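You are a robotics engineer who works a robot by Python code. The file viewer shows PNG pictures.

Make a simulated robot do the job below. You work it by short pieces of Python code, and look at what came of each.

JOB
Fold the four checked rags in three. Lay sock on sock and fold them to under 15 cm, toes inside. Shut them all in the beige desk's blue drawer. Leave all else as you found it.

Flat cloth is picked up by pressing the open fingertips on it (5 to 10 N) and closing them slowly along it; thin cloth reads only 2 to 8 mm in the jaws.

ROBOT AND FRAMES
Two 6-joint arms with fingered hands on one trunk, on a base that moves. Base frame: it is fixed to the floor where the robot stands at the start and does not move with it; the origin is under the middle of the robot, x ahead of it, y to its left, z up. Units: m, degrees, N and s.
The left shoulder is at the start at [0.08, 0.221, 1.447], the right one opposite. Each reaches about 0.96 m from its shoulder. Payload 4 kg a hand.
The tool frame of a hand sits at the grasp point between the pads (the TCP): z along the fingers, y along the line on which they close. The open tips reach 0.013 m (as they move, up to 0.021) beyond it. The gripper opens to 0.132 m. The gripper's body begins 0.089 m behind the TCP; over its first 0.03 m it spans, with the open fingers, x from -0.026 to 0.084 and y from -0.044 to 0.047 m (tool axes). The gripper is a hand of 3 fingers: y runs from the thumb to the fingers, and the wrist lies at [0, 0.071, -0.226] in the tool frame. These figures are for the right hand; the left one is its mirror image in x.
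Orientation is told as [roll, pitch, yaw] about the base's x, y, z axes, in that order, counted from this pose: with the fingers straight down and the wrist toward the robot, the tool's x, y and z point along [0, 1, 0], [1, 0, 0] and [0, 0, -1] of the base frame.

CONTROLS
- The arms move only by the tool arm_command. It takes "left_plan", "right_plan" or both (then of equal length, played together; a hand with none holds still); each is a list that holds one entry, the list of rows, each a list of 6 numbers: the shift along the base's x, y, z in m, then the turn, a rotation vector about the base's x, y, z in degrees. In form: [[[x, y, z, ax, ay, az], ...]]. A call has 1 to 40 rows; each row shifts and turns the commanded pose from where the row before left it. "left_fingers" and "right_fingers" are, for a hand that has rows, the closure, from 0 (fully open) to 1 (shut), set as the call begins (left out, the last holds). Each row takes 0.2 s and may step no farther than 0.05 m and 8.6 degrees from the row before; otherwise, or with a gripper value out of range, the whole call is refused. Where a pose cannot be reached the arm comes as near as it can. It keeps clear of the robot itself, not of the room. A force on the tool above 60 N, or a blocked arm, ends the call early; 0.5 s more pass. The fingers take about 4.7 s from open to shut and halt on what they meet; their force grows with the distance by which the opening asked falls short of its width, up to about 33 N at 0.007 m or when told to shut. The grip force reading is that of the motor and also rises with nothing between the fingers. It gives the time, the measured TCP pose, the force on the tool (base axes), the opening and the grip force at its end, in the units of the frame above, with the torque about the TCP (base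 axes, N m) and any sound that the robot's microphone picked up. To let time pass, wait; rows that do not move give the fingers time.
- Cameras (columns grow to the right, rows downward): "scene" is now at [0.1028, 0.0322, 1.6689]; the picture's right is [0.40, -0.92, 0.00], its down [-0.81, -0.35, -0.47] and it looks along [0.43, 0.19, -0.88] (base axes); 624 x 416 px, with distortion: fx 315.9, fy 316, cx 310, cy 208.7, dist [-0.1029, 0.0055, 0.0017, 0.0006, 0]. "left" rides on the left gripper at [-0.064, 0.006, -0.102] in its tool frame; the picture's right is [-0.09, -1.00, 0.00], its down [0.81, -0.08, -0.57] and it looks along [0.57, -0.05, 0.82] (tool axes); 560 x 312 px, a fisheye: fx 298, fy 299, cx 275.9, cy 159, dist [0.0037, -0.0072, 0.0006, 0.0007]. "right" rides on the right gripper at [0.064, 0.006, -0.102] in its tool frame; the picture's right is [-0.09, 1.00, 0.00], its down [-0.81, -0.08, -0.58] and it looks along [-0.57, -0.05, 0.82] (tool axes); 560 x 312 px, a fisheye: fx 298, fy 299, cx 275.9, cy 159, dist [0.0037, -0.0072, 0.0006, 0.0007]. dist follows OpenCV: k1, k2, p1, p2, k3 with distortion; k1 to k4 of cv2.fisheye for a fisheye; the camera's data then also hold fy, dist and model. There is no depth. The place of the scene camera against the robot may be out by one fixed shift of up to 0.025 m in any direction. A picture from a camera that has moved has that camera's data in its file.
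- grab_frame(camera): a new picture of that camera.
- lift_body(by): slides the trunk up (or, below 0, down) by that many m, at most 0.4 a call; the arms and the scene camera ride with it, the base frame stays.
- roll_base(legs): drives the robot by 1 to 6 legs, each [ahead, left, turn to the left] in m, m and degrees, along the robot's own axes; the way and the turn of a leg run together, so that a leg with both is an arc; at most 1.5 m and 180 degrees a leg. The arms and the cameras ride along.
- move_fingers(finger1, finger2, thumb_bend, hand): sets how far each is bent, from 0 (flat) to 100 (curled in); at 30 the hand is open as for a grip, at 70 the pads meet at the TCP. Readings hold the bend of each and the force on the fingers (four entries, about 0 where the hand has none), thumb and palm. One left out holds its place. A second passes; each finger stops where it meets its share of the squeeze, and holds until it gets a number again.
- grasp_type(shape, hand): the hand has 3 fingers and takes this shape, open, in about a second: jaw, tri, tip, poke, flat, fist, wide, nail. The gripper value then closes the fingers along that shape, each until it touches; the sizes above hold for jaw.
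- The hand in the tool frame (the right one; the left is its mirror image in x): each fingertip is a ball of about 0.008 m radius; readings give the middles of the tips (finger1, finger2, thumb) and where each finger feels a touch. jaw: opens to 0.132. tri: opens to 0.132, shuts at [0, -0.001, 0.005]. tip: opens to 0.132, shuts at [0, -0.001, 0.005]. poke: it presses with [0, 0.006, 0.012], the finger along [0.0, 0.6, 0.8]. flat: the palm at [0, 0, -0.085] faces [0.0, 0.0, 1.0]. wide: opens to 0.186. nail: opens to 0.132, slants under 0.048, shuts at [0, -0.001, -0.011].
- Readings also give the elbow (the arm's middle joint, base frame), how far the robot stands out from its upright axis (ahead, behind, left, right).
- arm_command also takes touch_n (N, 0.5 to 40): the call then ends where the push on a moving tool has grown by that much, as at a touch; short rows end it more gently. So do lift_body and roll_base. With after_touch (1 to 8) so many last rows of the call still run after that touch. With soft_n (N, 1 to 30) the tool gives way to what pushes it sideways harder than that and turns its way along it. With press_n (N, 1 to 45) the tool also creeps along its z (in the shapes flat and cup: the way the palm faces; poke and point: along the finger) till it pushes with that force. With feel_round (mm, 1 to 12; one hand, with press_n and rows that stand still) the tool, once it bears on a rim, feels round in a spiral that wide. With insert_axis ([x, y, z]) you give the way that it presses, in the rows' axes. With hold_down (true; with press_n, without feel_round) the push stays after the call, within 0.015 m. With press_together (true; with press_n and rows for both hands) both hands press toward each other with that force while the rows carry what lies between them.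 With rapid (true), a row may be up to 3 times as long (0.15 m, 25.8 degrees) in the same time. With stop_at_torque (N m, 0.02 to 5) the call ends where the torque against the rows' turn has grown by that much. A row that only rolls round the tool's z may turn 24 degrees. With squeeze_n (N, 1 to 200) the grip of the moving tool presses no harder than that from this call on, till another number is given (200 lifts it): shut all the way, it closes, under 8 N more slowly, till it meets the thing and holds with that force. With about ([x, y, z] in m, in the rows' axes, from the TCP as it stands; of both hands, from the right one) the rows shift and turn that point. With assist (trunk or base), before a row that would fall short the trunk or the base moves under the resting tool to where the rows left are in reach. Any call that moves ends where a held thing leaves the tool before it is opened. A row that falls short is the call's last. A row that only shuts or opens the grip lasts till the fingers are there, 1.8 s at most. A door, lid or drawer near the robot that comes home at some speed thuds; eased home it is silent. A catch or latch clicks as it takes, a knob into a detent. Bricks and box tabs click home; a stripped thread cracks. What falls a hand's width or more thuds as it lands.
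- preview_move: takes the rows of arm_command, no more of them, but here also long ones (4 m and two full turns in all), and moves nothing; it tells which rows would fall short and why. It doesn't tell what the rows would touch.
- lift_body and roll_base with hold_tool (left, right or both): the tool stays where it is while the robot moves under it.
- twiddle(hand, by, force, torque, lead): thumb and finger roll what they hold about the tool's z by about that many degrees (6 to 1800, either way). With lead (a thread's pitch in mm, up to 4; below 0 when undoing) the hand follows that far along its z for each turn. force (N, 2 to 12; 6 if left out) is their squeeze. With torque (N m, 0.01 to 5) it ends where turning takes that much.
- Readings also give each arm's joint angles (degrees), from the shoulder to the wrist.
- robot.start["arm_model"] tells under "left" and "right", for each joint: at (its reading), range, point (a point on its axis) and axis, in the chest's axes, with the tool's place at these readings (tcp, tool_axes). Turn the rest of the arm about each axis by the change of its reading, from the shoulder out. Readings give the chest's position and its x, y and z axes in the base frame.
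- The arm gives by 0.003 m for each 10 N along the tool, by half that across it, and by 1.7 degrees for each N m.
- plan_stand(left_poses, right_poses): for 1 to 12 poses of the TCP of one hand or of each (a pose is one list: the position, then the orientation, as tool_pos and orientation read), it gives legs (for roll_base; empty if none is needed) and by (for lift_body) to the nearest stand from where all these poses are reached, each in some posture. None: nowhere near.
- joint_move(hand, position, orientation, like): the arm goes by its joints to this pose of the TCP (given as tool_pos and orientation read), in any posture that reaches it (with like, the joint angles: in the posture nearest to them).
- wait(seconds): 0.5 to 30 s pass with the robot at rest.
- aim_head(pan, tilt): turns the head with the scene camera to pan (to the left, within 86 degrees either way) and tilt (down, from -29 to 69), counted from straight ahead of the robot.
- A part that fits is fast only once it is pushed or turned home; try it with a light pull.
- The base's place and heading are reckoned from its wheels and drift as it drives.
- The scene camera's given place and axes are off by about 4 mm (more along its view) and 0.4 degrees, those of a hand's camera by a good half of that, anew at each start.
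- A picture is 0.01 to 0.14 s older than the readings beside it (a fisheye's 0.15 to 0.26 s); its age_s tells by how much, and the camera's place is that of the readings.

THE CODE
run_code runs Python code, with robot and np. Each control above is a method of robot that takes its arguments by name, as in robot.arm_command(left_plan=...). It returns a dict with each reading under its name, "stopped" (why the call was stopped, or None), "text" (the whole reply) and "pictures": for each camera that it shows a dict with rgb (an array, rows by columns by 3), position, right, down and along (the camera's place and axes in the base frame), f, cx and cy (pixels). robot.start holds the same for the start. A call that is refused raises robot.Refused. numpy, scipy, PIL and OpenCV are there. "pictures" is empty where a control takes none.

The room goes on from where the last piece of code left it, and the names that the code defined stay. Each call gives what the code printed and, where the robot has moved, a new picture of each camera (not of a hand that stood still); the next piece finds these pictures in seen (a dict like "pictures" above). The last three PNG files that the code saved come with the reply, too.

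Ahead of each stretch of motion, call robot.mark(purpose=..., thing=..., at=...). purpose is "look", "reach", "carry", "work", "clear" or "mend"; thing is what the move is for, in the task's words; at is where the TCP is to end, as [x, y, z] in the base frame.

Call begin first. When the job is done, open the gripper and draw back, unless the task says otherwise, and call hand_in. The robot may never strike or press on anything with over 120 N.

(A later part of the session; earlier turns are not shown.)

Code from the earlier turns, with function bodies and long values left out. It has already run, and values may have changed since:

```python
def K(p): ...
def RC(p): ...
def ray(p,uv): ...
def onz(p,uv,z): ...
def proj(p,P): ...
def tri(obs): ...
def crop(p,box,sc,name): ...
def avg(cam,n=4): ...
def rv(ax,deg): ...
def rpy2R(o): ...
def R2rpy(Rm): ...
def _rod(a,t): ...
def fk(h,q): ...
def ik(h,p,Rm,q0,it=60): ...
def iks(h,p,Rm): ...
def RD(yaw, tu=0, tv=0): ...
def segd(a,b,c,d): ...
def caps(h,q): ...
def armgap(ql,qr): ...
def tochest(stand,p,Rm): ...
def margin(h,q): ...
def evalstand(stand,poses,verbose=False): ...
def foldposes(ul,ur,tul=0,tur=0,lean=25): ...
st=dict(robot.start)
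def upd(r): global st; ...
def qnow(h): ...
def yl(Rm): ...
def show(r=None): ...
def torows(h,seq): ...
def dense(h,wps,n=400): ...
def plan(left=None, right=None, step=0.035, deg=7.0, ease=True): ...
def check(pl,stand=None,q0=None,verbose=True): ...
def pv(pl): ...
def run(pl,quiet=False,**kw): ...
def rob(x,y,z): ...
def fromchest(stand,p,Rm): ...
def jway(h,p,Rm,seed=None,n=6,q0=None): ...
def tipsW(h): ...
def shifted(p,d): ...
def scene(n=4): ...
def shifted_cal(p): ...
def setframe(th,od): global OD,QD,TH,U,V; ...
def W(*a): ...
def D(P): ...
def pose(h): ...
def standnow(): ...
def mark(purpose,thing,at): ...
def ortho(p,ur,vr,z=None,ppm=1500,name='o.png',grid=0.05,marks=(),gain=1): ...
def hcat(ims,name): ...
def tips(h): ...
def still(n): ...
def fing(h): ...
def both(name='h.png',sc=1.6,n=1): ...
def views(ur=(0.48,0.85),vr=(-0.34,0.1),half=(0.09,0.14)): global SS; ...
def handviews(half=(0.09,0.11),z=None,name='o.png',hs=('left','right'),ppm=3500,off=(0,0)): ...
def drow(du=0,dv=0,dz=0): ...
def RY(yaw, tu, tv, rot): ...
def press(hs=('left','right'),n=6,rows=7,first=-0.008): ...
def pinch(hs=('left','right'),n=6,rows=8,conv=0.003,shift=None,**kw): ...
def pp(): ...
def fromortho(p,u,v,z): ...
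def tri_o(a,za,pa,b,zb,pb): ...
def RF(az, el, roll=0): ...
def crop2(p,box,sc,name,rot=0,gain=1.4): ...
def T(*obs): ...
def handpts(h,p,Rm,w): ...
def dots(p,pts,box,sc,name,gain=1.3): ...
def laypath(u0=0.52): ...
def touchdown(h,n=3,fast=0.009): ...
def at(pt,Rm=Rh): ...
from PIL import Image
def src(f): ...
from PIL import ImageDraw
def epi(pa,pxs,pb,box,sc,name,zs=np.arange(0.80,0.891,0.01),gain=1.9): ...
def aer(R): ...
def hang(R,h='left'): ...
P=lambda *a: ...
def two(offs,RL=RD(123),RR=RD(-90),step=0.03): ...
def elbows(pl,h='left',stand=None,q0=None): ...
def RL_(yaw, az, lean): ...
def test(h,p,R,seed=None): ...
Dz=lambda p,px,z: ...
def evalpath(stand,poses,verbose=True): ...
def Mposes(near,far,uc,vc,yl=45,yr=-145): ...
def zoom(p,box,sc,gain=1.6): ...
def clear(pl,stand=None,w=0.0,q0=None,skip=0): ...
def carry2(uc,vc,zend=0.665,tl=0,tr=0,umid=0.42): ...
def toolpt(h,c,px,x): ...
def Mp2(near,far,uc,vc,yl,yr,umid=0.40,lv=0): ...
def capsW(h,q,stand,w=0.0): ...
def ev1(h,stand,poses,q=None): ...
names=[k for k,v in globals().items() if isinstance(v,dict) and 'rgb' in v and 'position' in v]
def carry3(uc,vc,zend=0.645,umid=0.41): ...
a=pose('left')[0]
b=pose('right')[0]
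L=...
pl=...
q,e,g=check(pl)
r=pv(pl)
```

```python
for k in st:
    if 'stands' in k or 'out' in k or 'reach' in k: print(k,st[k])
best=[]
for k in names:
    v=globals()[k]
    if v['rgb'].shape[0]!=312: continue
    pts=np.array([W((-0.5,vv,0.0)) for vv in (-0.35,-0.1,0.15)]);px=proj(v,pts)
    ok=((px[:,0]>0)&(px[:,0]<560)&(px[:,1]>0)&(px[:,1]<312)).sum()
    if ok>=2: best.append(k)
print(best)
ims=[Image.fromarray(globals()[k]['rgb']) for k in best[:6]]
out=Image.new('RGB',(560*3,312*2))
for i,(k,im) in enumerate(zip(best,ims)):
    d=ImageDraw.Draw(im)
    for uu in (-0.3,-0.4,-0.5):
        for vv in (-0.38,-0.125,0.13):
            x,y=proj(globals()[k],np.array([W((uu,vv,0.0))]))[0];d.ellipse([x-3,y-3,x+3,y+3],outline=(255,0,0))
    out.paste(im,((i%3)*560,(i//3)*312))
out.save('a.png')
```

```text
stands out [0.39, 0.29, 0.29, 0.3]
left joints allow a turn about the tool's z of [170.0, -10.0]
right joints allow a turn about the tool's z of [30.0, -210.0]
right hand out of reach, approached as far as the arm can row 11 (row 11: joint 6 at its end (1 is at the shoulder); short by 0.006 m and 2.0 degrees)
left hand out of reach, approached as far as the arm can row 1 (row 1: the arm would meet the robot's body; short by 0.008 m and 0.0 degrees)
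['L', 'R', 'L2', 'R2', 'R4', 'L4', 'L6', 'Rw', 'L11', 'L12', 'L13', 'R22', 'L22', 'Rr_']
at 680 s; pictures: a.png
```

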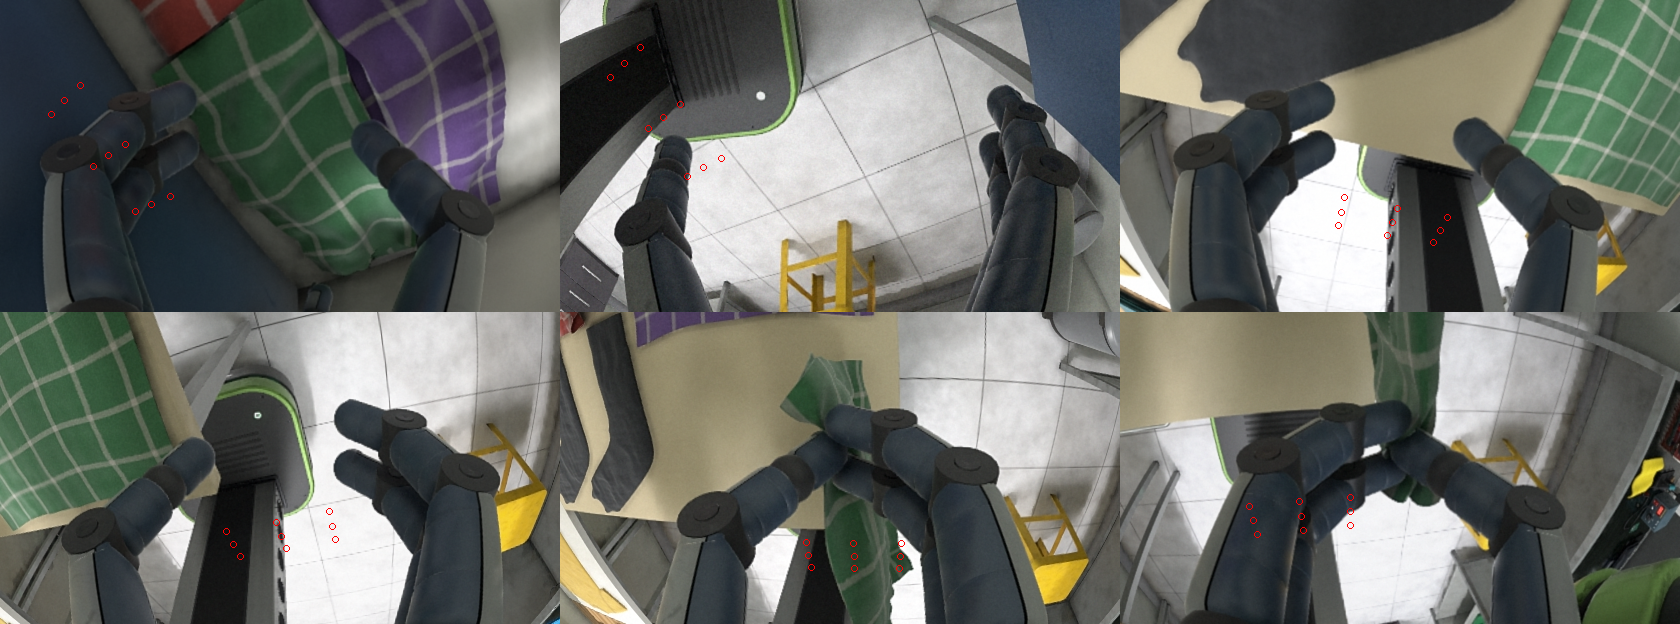

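```python
mark('reach','blue drawer handle',(0.217,0.096,0.70))
s=standnow();d=rv([0,0,1],-s[2])@np.array([-0.09-s[0],-0.125-s[1],0])
r=upd(robot.roll_base(legs=[[float(d[0]),float(d[1]),0]]));show(r);print(standnow())
SS=scene(8);L=avg('left',6);Rr_=avg('right',6)
ortho(SS,(0.15,0.54),(-0.27,0.45),z=0.618,ppm=2300,name='s.png',gain=1.5,grid=0.02)
Image.fromarray(zoom(L,(0,0,560,312),2.8,1.3)).save('h.png')
Image.fromarray(zoom(Rr_,(0,0,560,312),2.0,1.3)).save('a.png')
```

```text
l [0.2361 0.0938 0.8655] [  0.  -47.9  -0.2] F [1.2 0.4 1.4] w 0.0281 g 0.0 q [ -0. -39. 125.  -0. -78.   1.]
r [ 0.2417 -0.3263  0.9004] [-30.1 -30.    0.3] F [ 0.  -0.8  0.4] w 0.079 g 0.0 q [   4.  -28.  129.   19. -107.   26.]
(-0.09466828268829164, -0.12550899388505424, -0.28062557546986894, 1.4469)
at 682 s; pictures: scene, right, left, s.png, h.png, a.png
```

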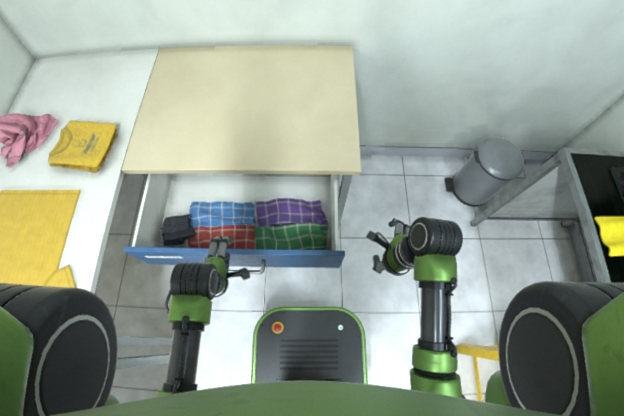

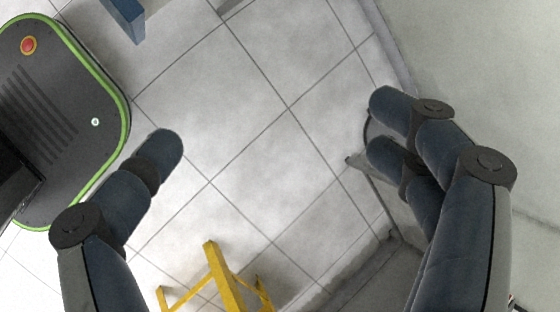

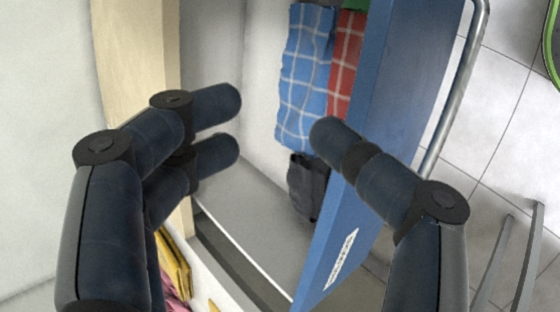

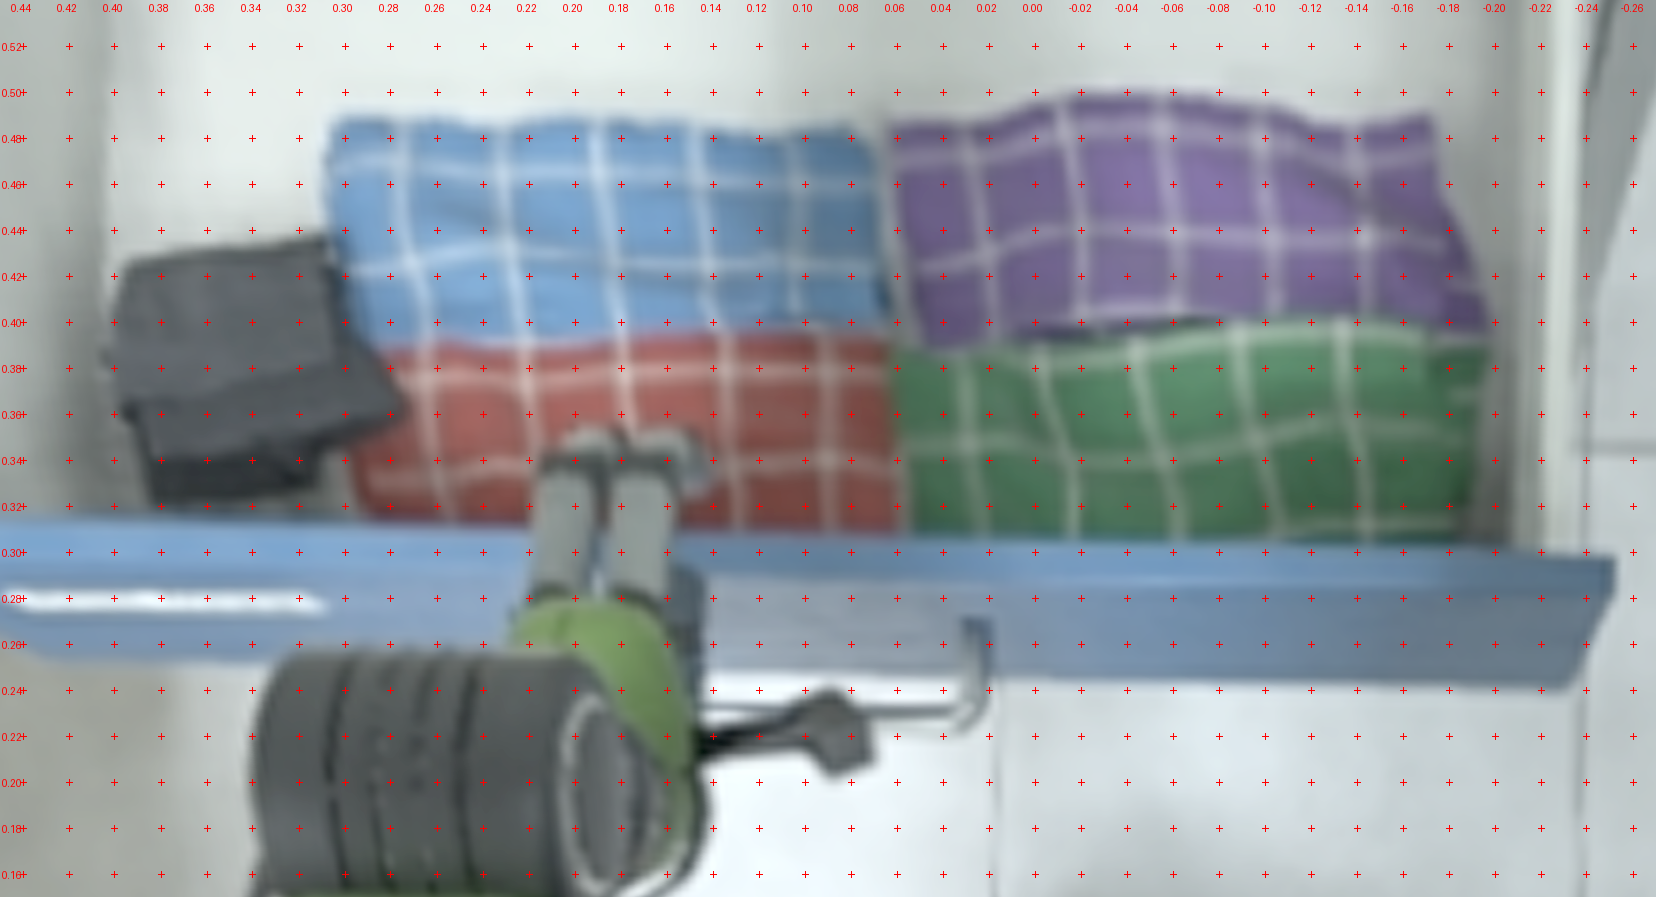

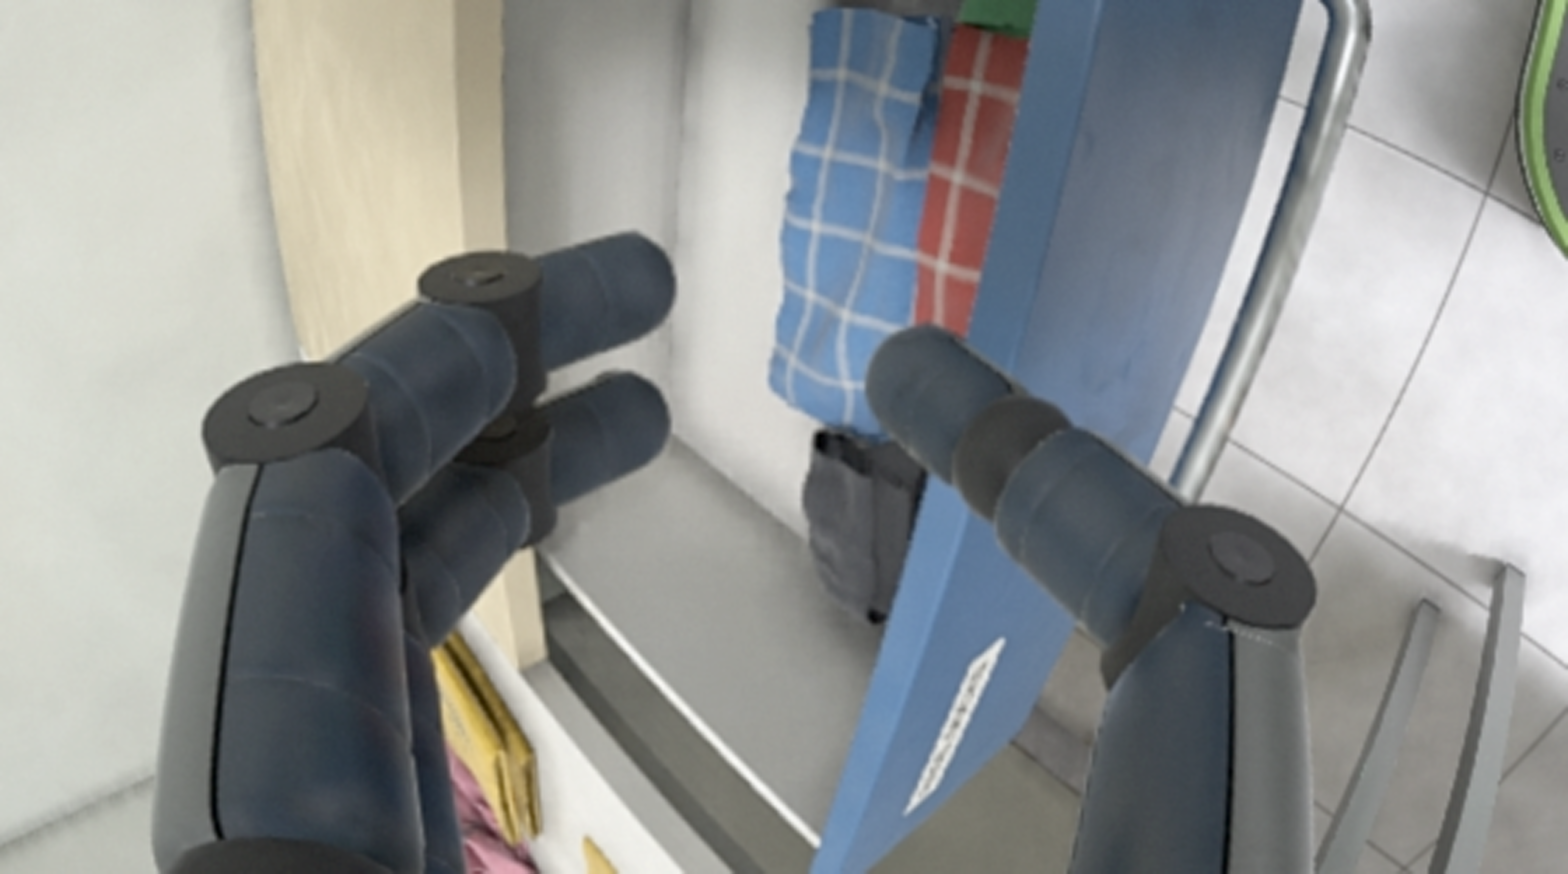

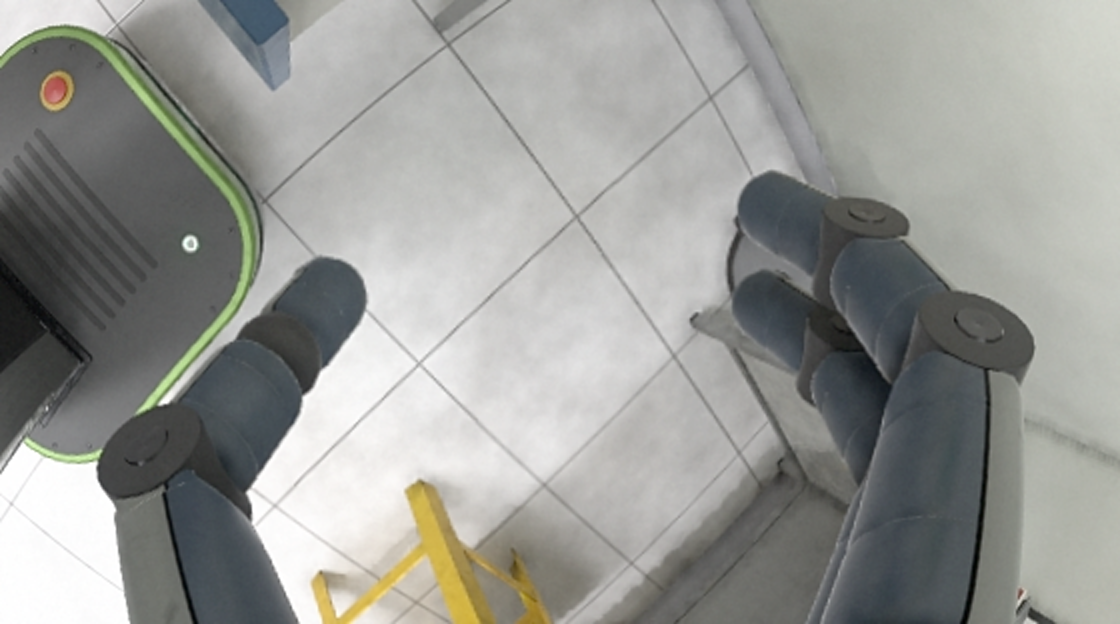

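```python
La=L
pxs=[(477,33),(453,105),(427,170)]
B=np.array([Dz(La,p,0.707) for p in pxs]);print(B.round(4))
ub=float(np.interp(0.095,B[:,1],B[:,0]));print(ub)
Rh=RD(0.3,-48);tz=Rh[:,2]
pre=P(ub,0.095,0.707)-0.04*tz
pl=plan(left=[(P(0.20,0.095,0.82),Rh),(P(0.176,0.095,0.765),Rh),(pre,Rh)],step=0.03)
q,e,g=check(pl);clear(pl,w=0.03);r=pv(pl)
if 'every row' in r['text']:
    run(pl)
    L=avg('left',6)
    im=Image.fromarray(zoom(L,(130,0,450,312),3.5,1.3));d=ImageDraw.Draw(im)
    for vv in (0.04,0.07,0.095,0.12,0.15):
        x,y=proj(L,np.array([W((ub+0.012*(vv-0.095),vv,0.707))]))[0];x=(x-130+0.5)*3.5;y=(y+0.5)*3.5;d.ellipse([x-5,y-5,x+5,y+5],outline=(255,0,0),width=2)
    im.save('h.png')
```

```text
[[0.206 0.04  0.707]
 [0.208 0.099 0.707]
 [0.208 0.162 0.707]]
0.207864406779661
rows 7 {'left': {'margin': 23, 'err': 0.0, 'jump': 5, 'q': [1.0, -40.0, 101.0, 0.0, -54.0, -1.0]}} gap 0.277 max u 0.247
{}
every row is in reach
left fingertips at the last pose, as now bent (base frame): [[0.151, 0.152, 0.747], [0.143, 0.174, 0.746], [0.118, 0.152, 0.714]]
l [0.179  0.0948 0.7337] [  0.  -47.9   0.3] F [1.1 0.  2.2] w 0.0281 g 0.2 q [  1. -40. 101.   0. -54.  -1.]
r [ 0.2429 -0.3264  0.8999] [-30.1 -29.9   0.2] F [-0.3 -0.3  0.1] w 0.079 g 0.1 q [   4.  -28.  129.   19. -107.   26.]
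at 684 s; pictures: scene, left, h.png
```

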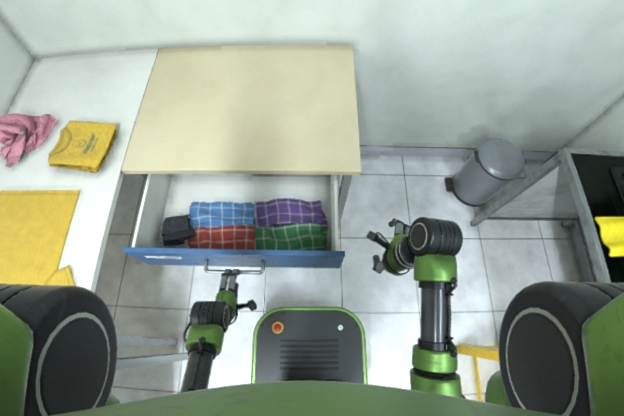

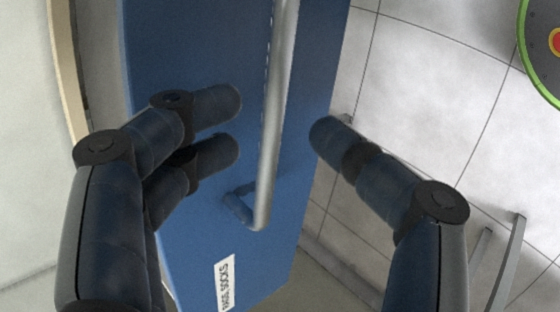

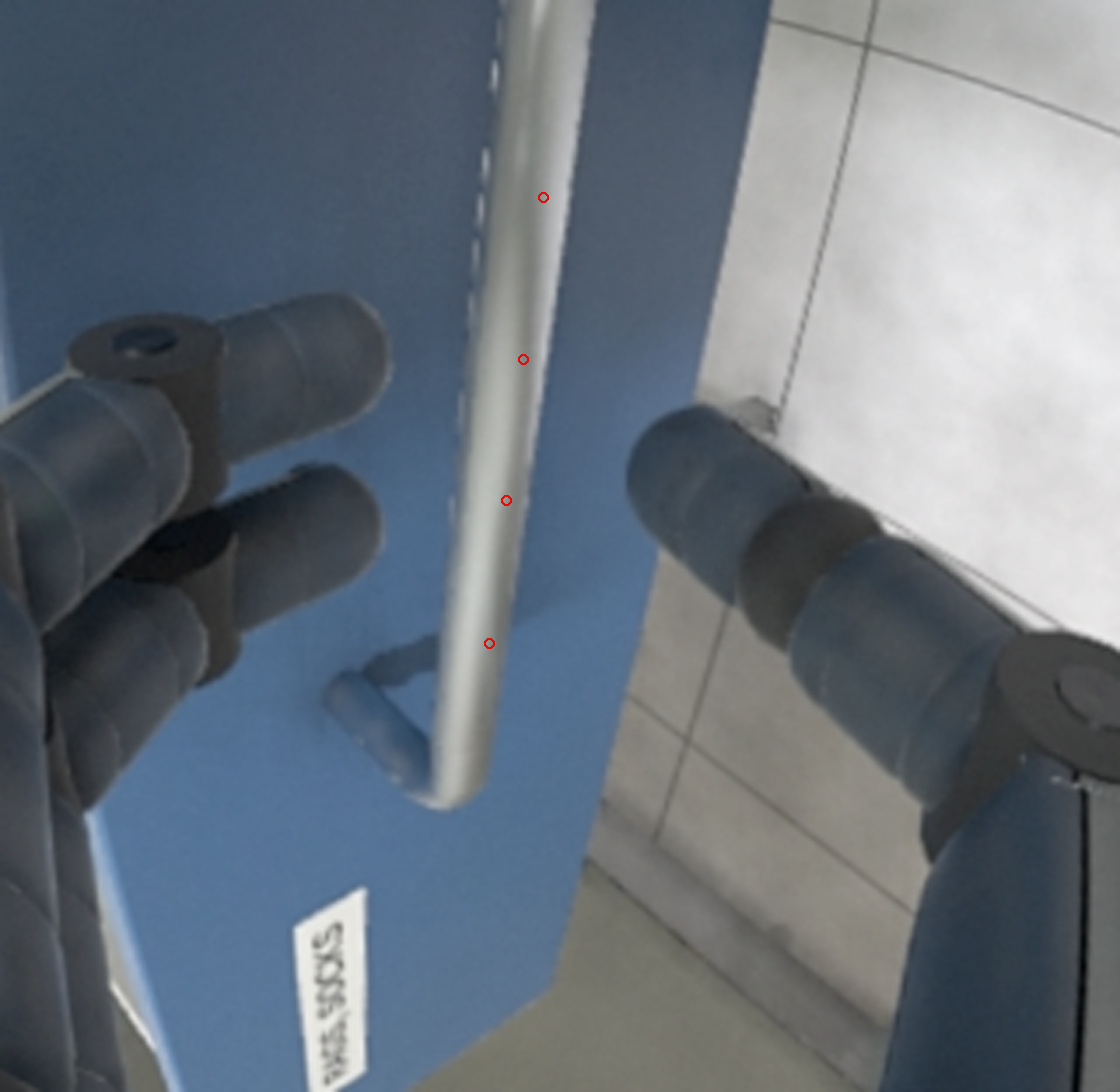

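```python
bar=P(0.2073,0.095,0.7103);tg=bar-0.001*tz
pl=plan(left=[(tg,Rh)],step=0.014);r=pv(pl)
if 'every row' in r['text']:
    run(pl)
    r=upd(robot.arm_command(left_plan=still(4),left_fingers=1,squeeze_n=30));show(r)
    L=avg('left',3);Image.fromarray(zoom(L,(130,0,450,312),3,1.3)).save('h.png');print(st['left_fingertips'])
```

```text
every row is in reach
left fingertips at the last pose, as now bent (base frame): [[0.177, 0.162, 0.724], [0.168, 0.185, 0.724], [0.144, 0.162, 0.691]]
l [0.2074 0.0949 0.7108] [  0.9 -47.9  -0.4] F [1.  0.3 1.6] w 0.0281 g 0.0 q [  0. -34.  95.   0. -53.   0.]
r [ 0.243  -0.3265  0.8999] [-30.1 -29.9   0.2] F [-0.3 -0.4  0.2] w 0.079 g 0.0 q [   4.  -28.  129.   19. -107.   26.]
l [0.209  0.0949 0.708 ] [  0.8 -47.7  -0.2] F [ 5.1 -0.6 -0.3] w 0.0084 g 29.7 q [  0. -34.  94.   0. -52.   0.]
r [ 0.2437 -0.3263  0.8998] [-30.2 -29.9   0.3] F [-0.5 -0.4  0.3] w 0.079 g 0.1 q [   4.  -28.  129.   19. -107.   26.]
[[-0.0114, 0.0099, 0.0046], [0.0124, 0.0109, 0.005], [0.0001, -0.01, 0.0024]]
at 688 s; pictures: scene, left, h.png
```

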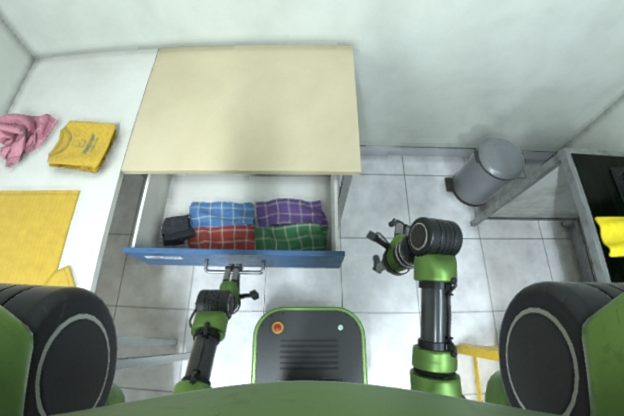

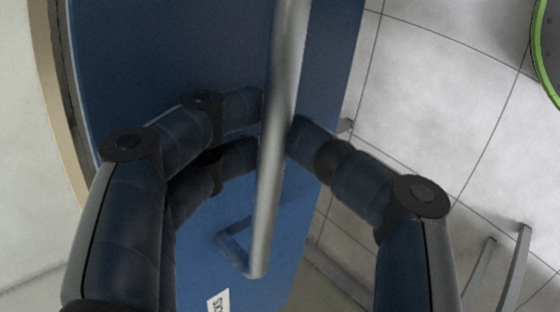

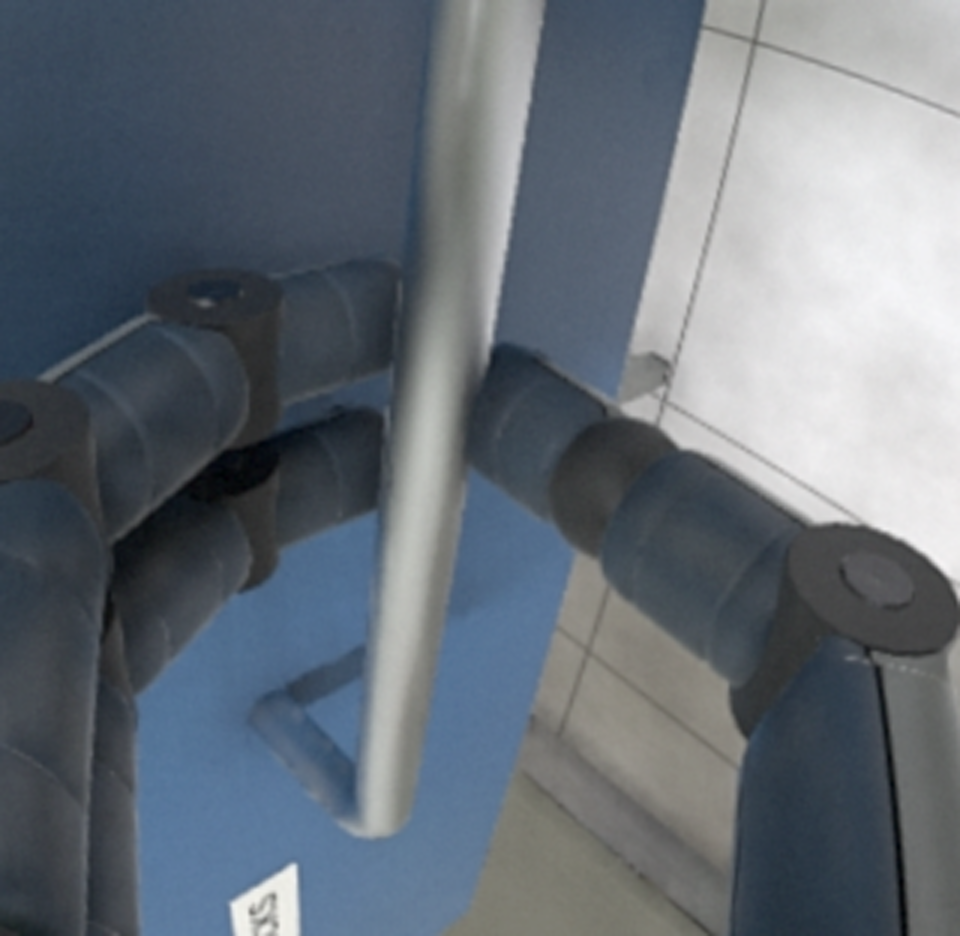

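```python
mark('work','blue drawer',(0.482,0.093,0.708))
steps=[0.004,0.009,0.015]+[0.02]*9+[0.016,0.012,0.007,0.003];print(sum(steps))
rr=[drow(s_,-0.008*s_,0) for s_ in steps]
r=robot.preview_move(left_plan=[rr]);print(r['text'][:80])
if 'every row' in r['text']:
    r=upd(robot.arm_command(left_plan=[rr],soft_n=6));show(r)
    L=avg('left',3);Image.fromarray(zoom(L,(0,0,560,312),2.4,1.3)).save('h.png')
    SS=scene(4);Image.fromarray(zoom(SS,(100,120,400,280),5,1.3)).save('a.png')
```

```text
0.246
every row is in reach
left fingertips at the last pose, as now bent (base frame)
STOPPED: stopped in row 6 (left hand): the held thing left the tool; the commanded pose is now the measured one
l [0.2373 0.0943 0.7003] [  0.2 -46.5   0.2] F [3.9 0.2 1.1] w 0.0023 g 29.7 q [  1. -29.  91.   0. -55.  -0.]
r [ 0.2442 -0.3266  0.8995] [-30.2 -29.8   0.3] F [-0.4 -0.8  0.3] w 0.079 g 0.2 q [   4.  -28.  129.   19. -107.   26.]
at 689 s; pictures: scene, left, h.png, a.png
```

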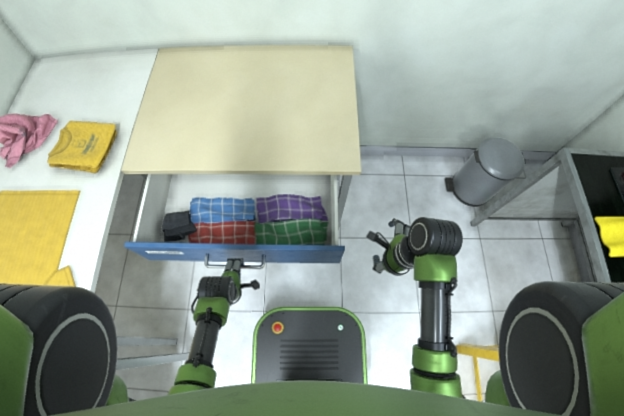

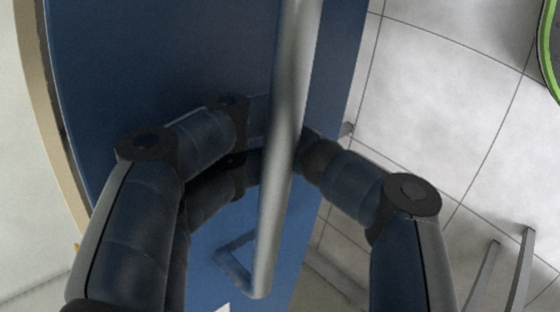

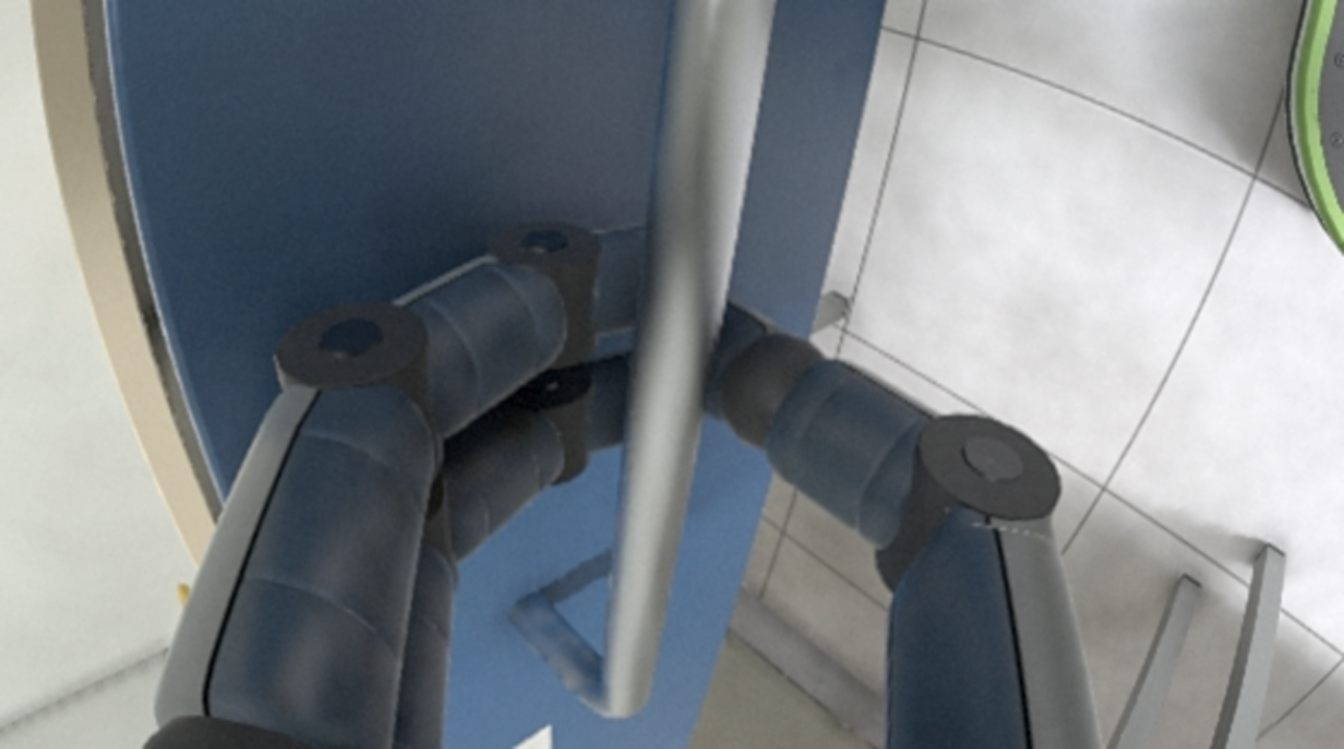

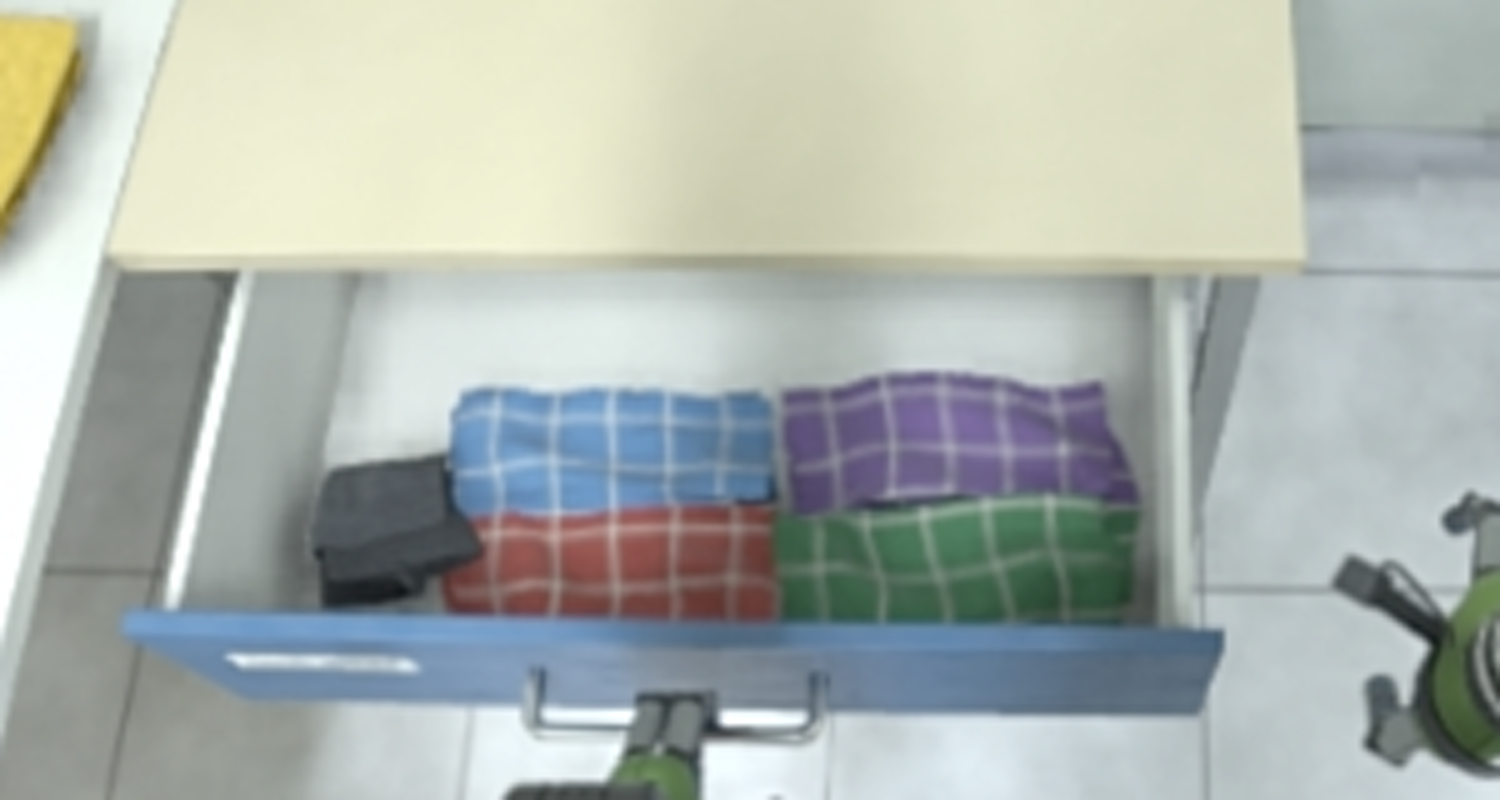

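```python
steps=[0.003,0.005,0.008,0.013]+[0.018]*9+[0.016,0.012,0.008,0.003];print(sum(steps))
rr=[drow(s_,-0.008*s_,0) for s_ in steps]
r=robot.preview_move(left_plan=[rr]);print(r['text'][:80])
if 'every row' in r['text']:
    r=upd(robot.arm_command(left_plan=[rr]));show(r)
    L=avg('left',3);Image.fromarray(zoom(L,(0,0,560,312),2.4,1.3)).save('h.png')
    SS=scene(4);Image.fromarray(zoom(SS,(100,120,400,280),5,1.3)).save('a.png')
```

```text
0.22999999999999998
every row is in reach
left fingertips at the last pose, as now bent (base frame)
l [0.456  0.0907 0.6986] [  0.2 -46.3   0.2] F [-14.3  -3.6   1.4] w 0.0 g 30.0 q [ -0.   2.  65.   0. -61.   0.]
r [ 0.2428 -0.3267  0.8999] [-30.1 -29.9   0.2] F [-0.4 -0.2  0.6] w 0.079 g 0.1 q [   4.  -28.  129.   19. -107.   26.]
at 693 s; pictures: scene, left, h.png, a.png
```

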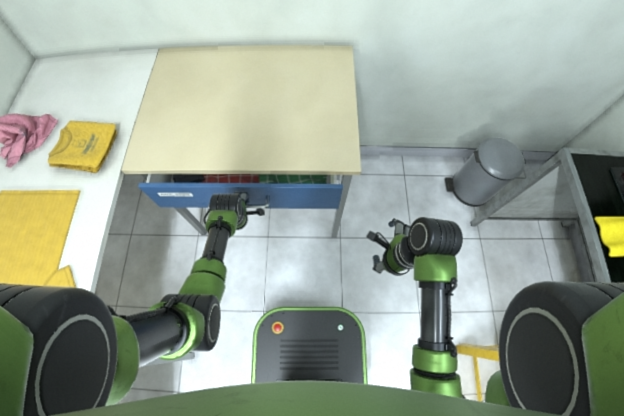

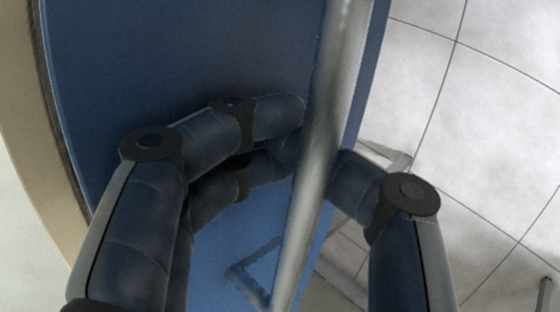

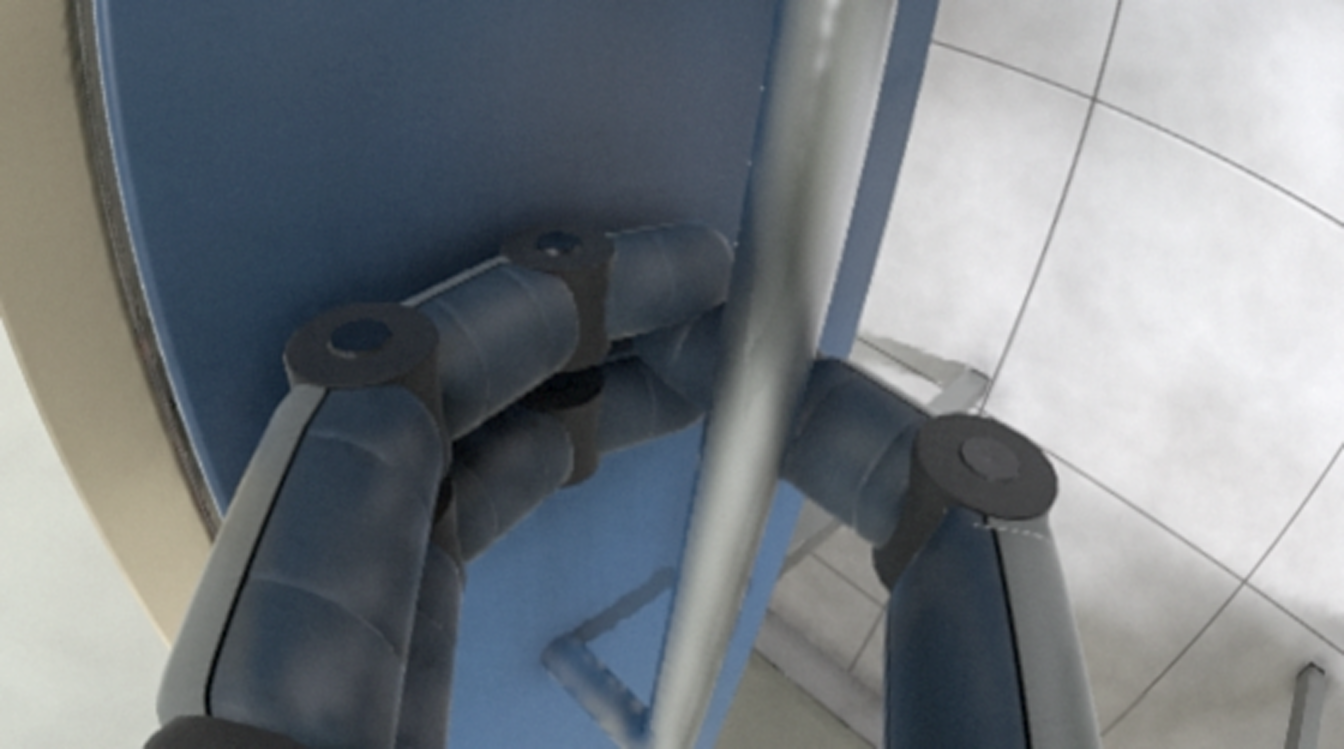

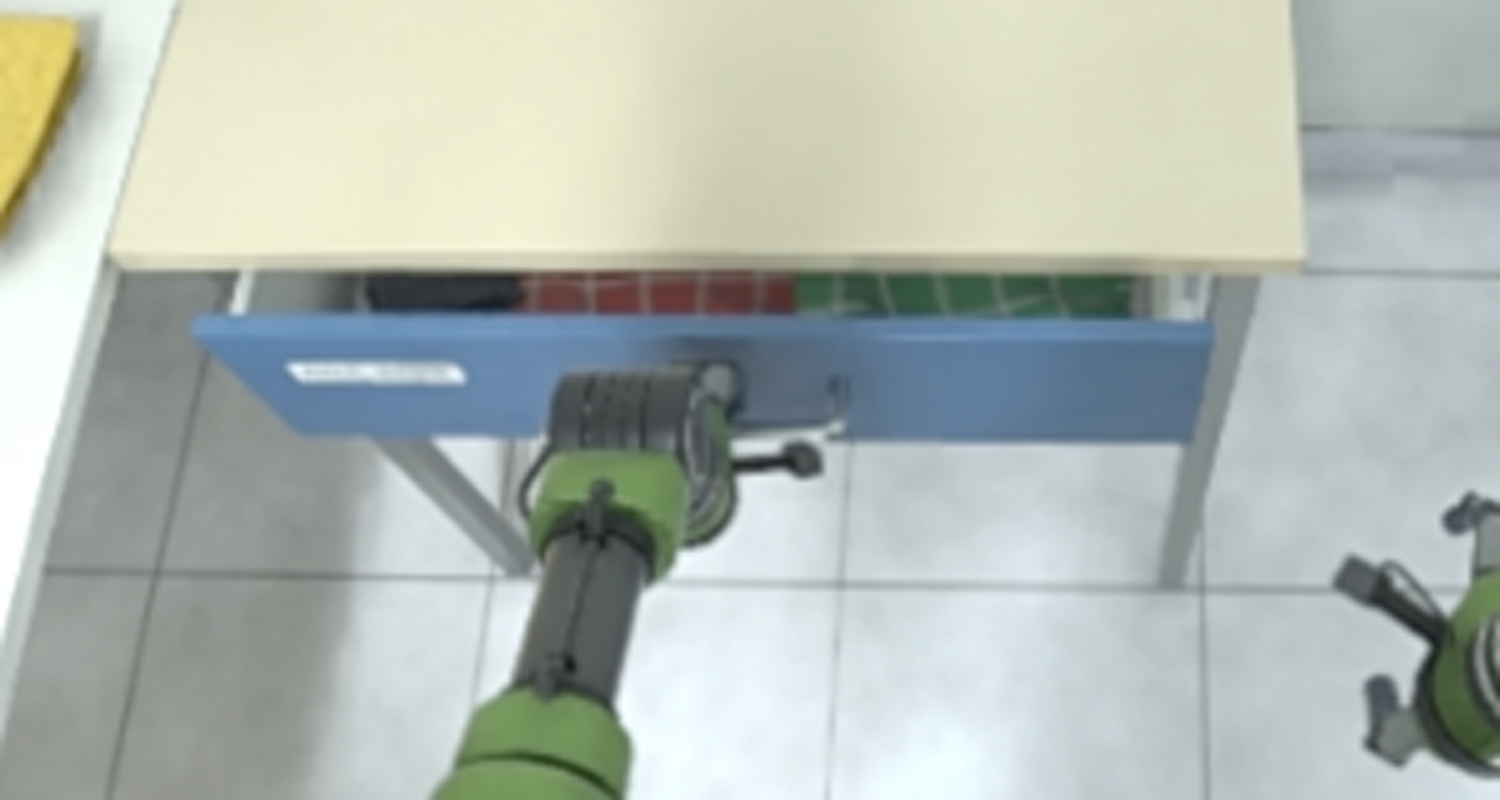

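```python
rr=[drow(0.004,-0.0002,0)]*10+[drow(0.002,0,0)]*12
r=robot.preview_move(left_plan=[rr]);print(r['text'][:80])
if 'every row' in r['text']:
    r=upd(robot.arm_command(left_plan=[rr],touch_n=10));show(r)
    print([l for l in r['text'].split('\n') if 'sound' in l or 'heard' in l or 'click' in l or 'thud' in l])
    L=avg('left',3);Image.fromarray(zoom(L,(0,0,560,312),2.4,1.3)).save('h.png')
    SS=scene(4);Image.fromarray(zoom(SS,(100,120,400,280),5,1.3)).save('a.png')
```

```text
every row is in reach
left fingertips at the last pose, as now bent (base frame)
STOPPED: stopped in row 19 (left hand): the force on the tool changed by as much as was asked; the commanded pose now lies on the row's line, as far along as the tool got
l [0.5047 0.0895 0.6972] [  0.2 -46.7   0.2] F [-6.4  1.4  2.1] w 0.0 g 30.5 q [ -0.  11.  54.   0. -58.   1.]
r [ 0.2437 -0.3265  0.8996] [-30.1 -29.9   0.2] F [-0.6 -0.9  0.6] w 0.079 g 0.1 q [   4.  -28.  129.   19. -107.   26.]
heard thud
['heard: thud']
at 698 s; pictures: scene, left, h.png, a.png
```

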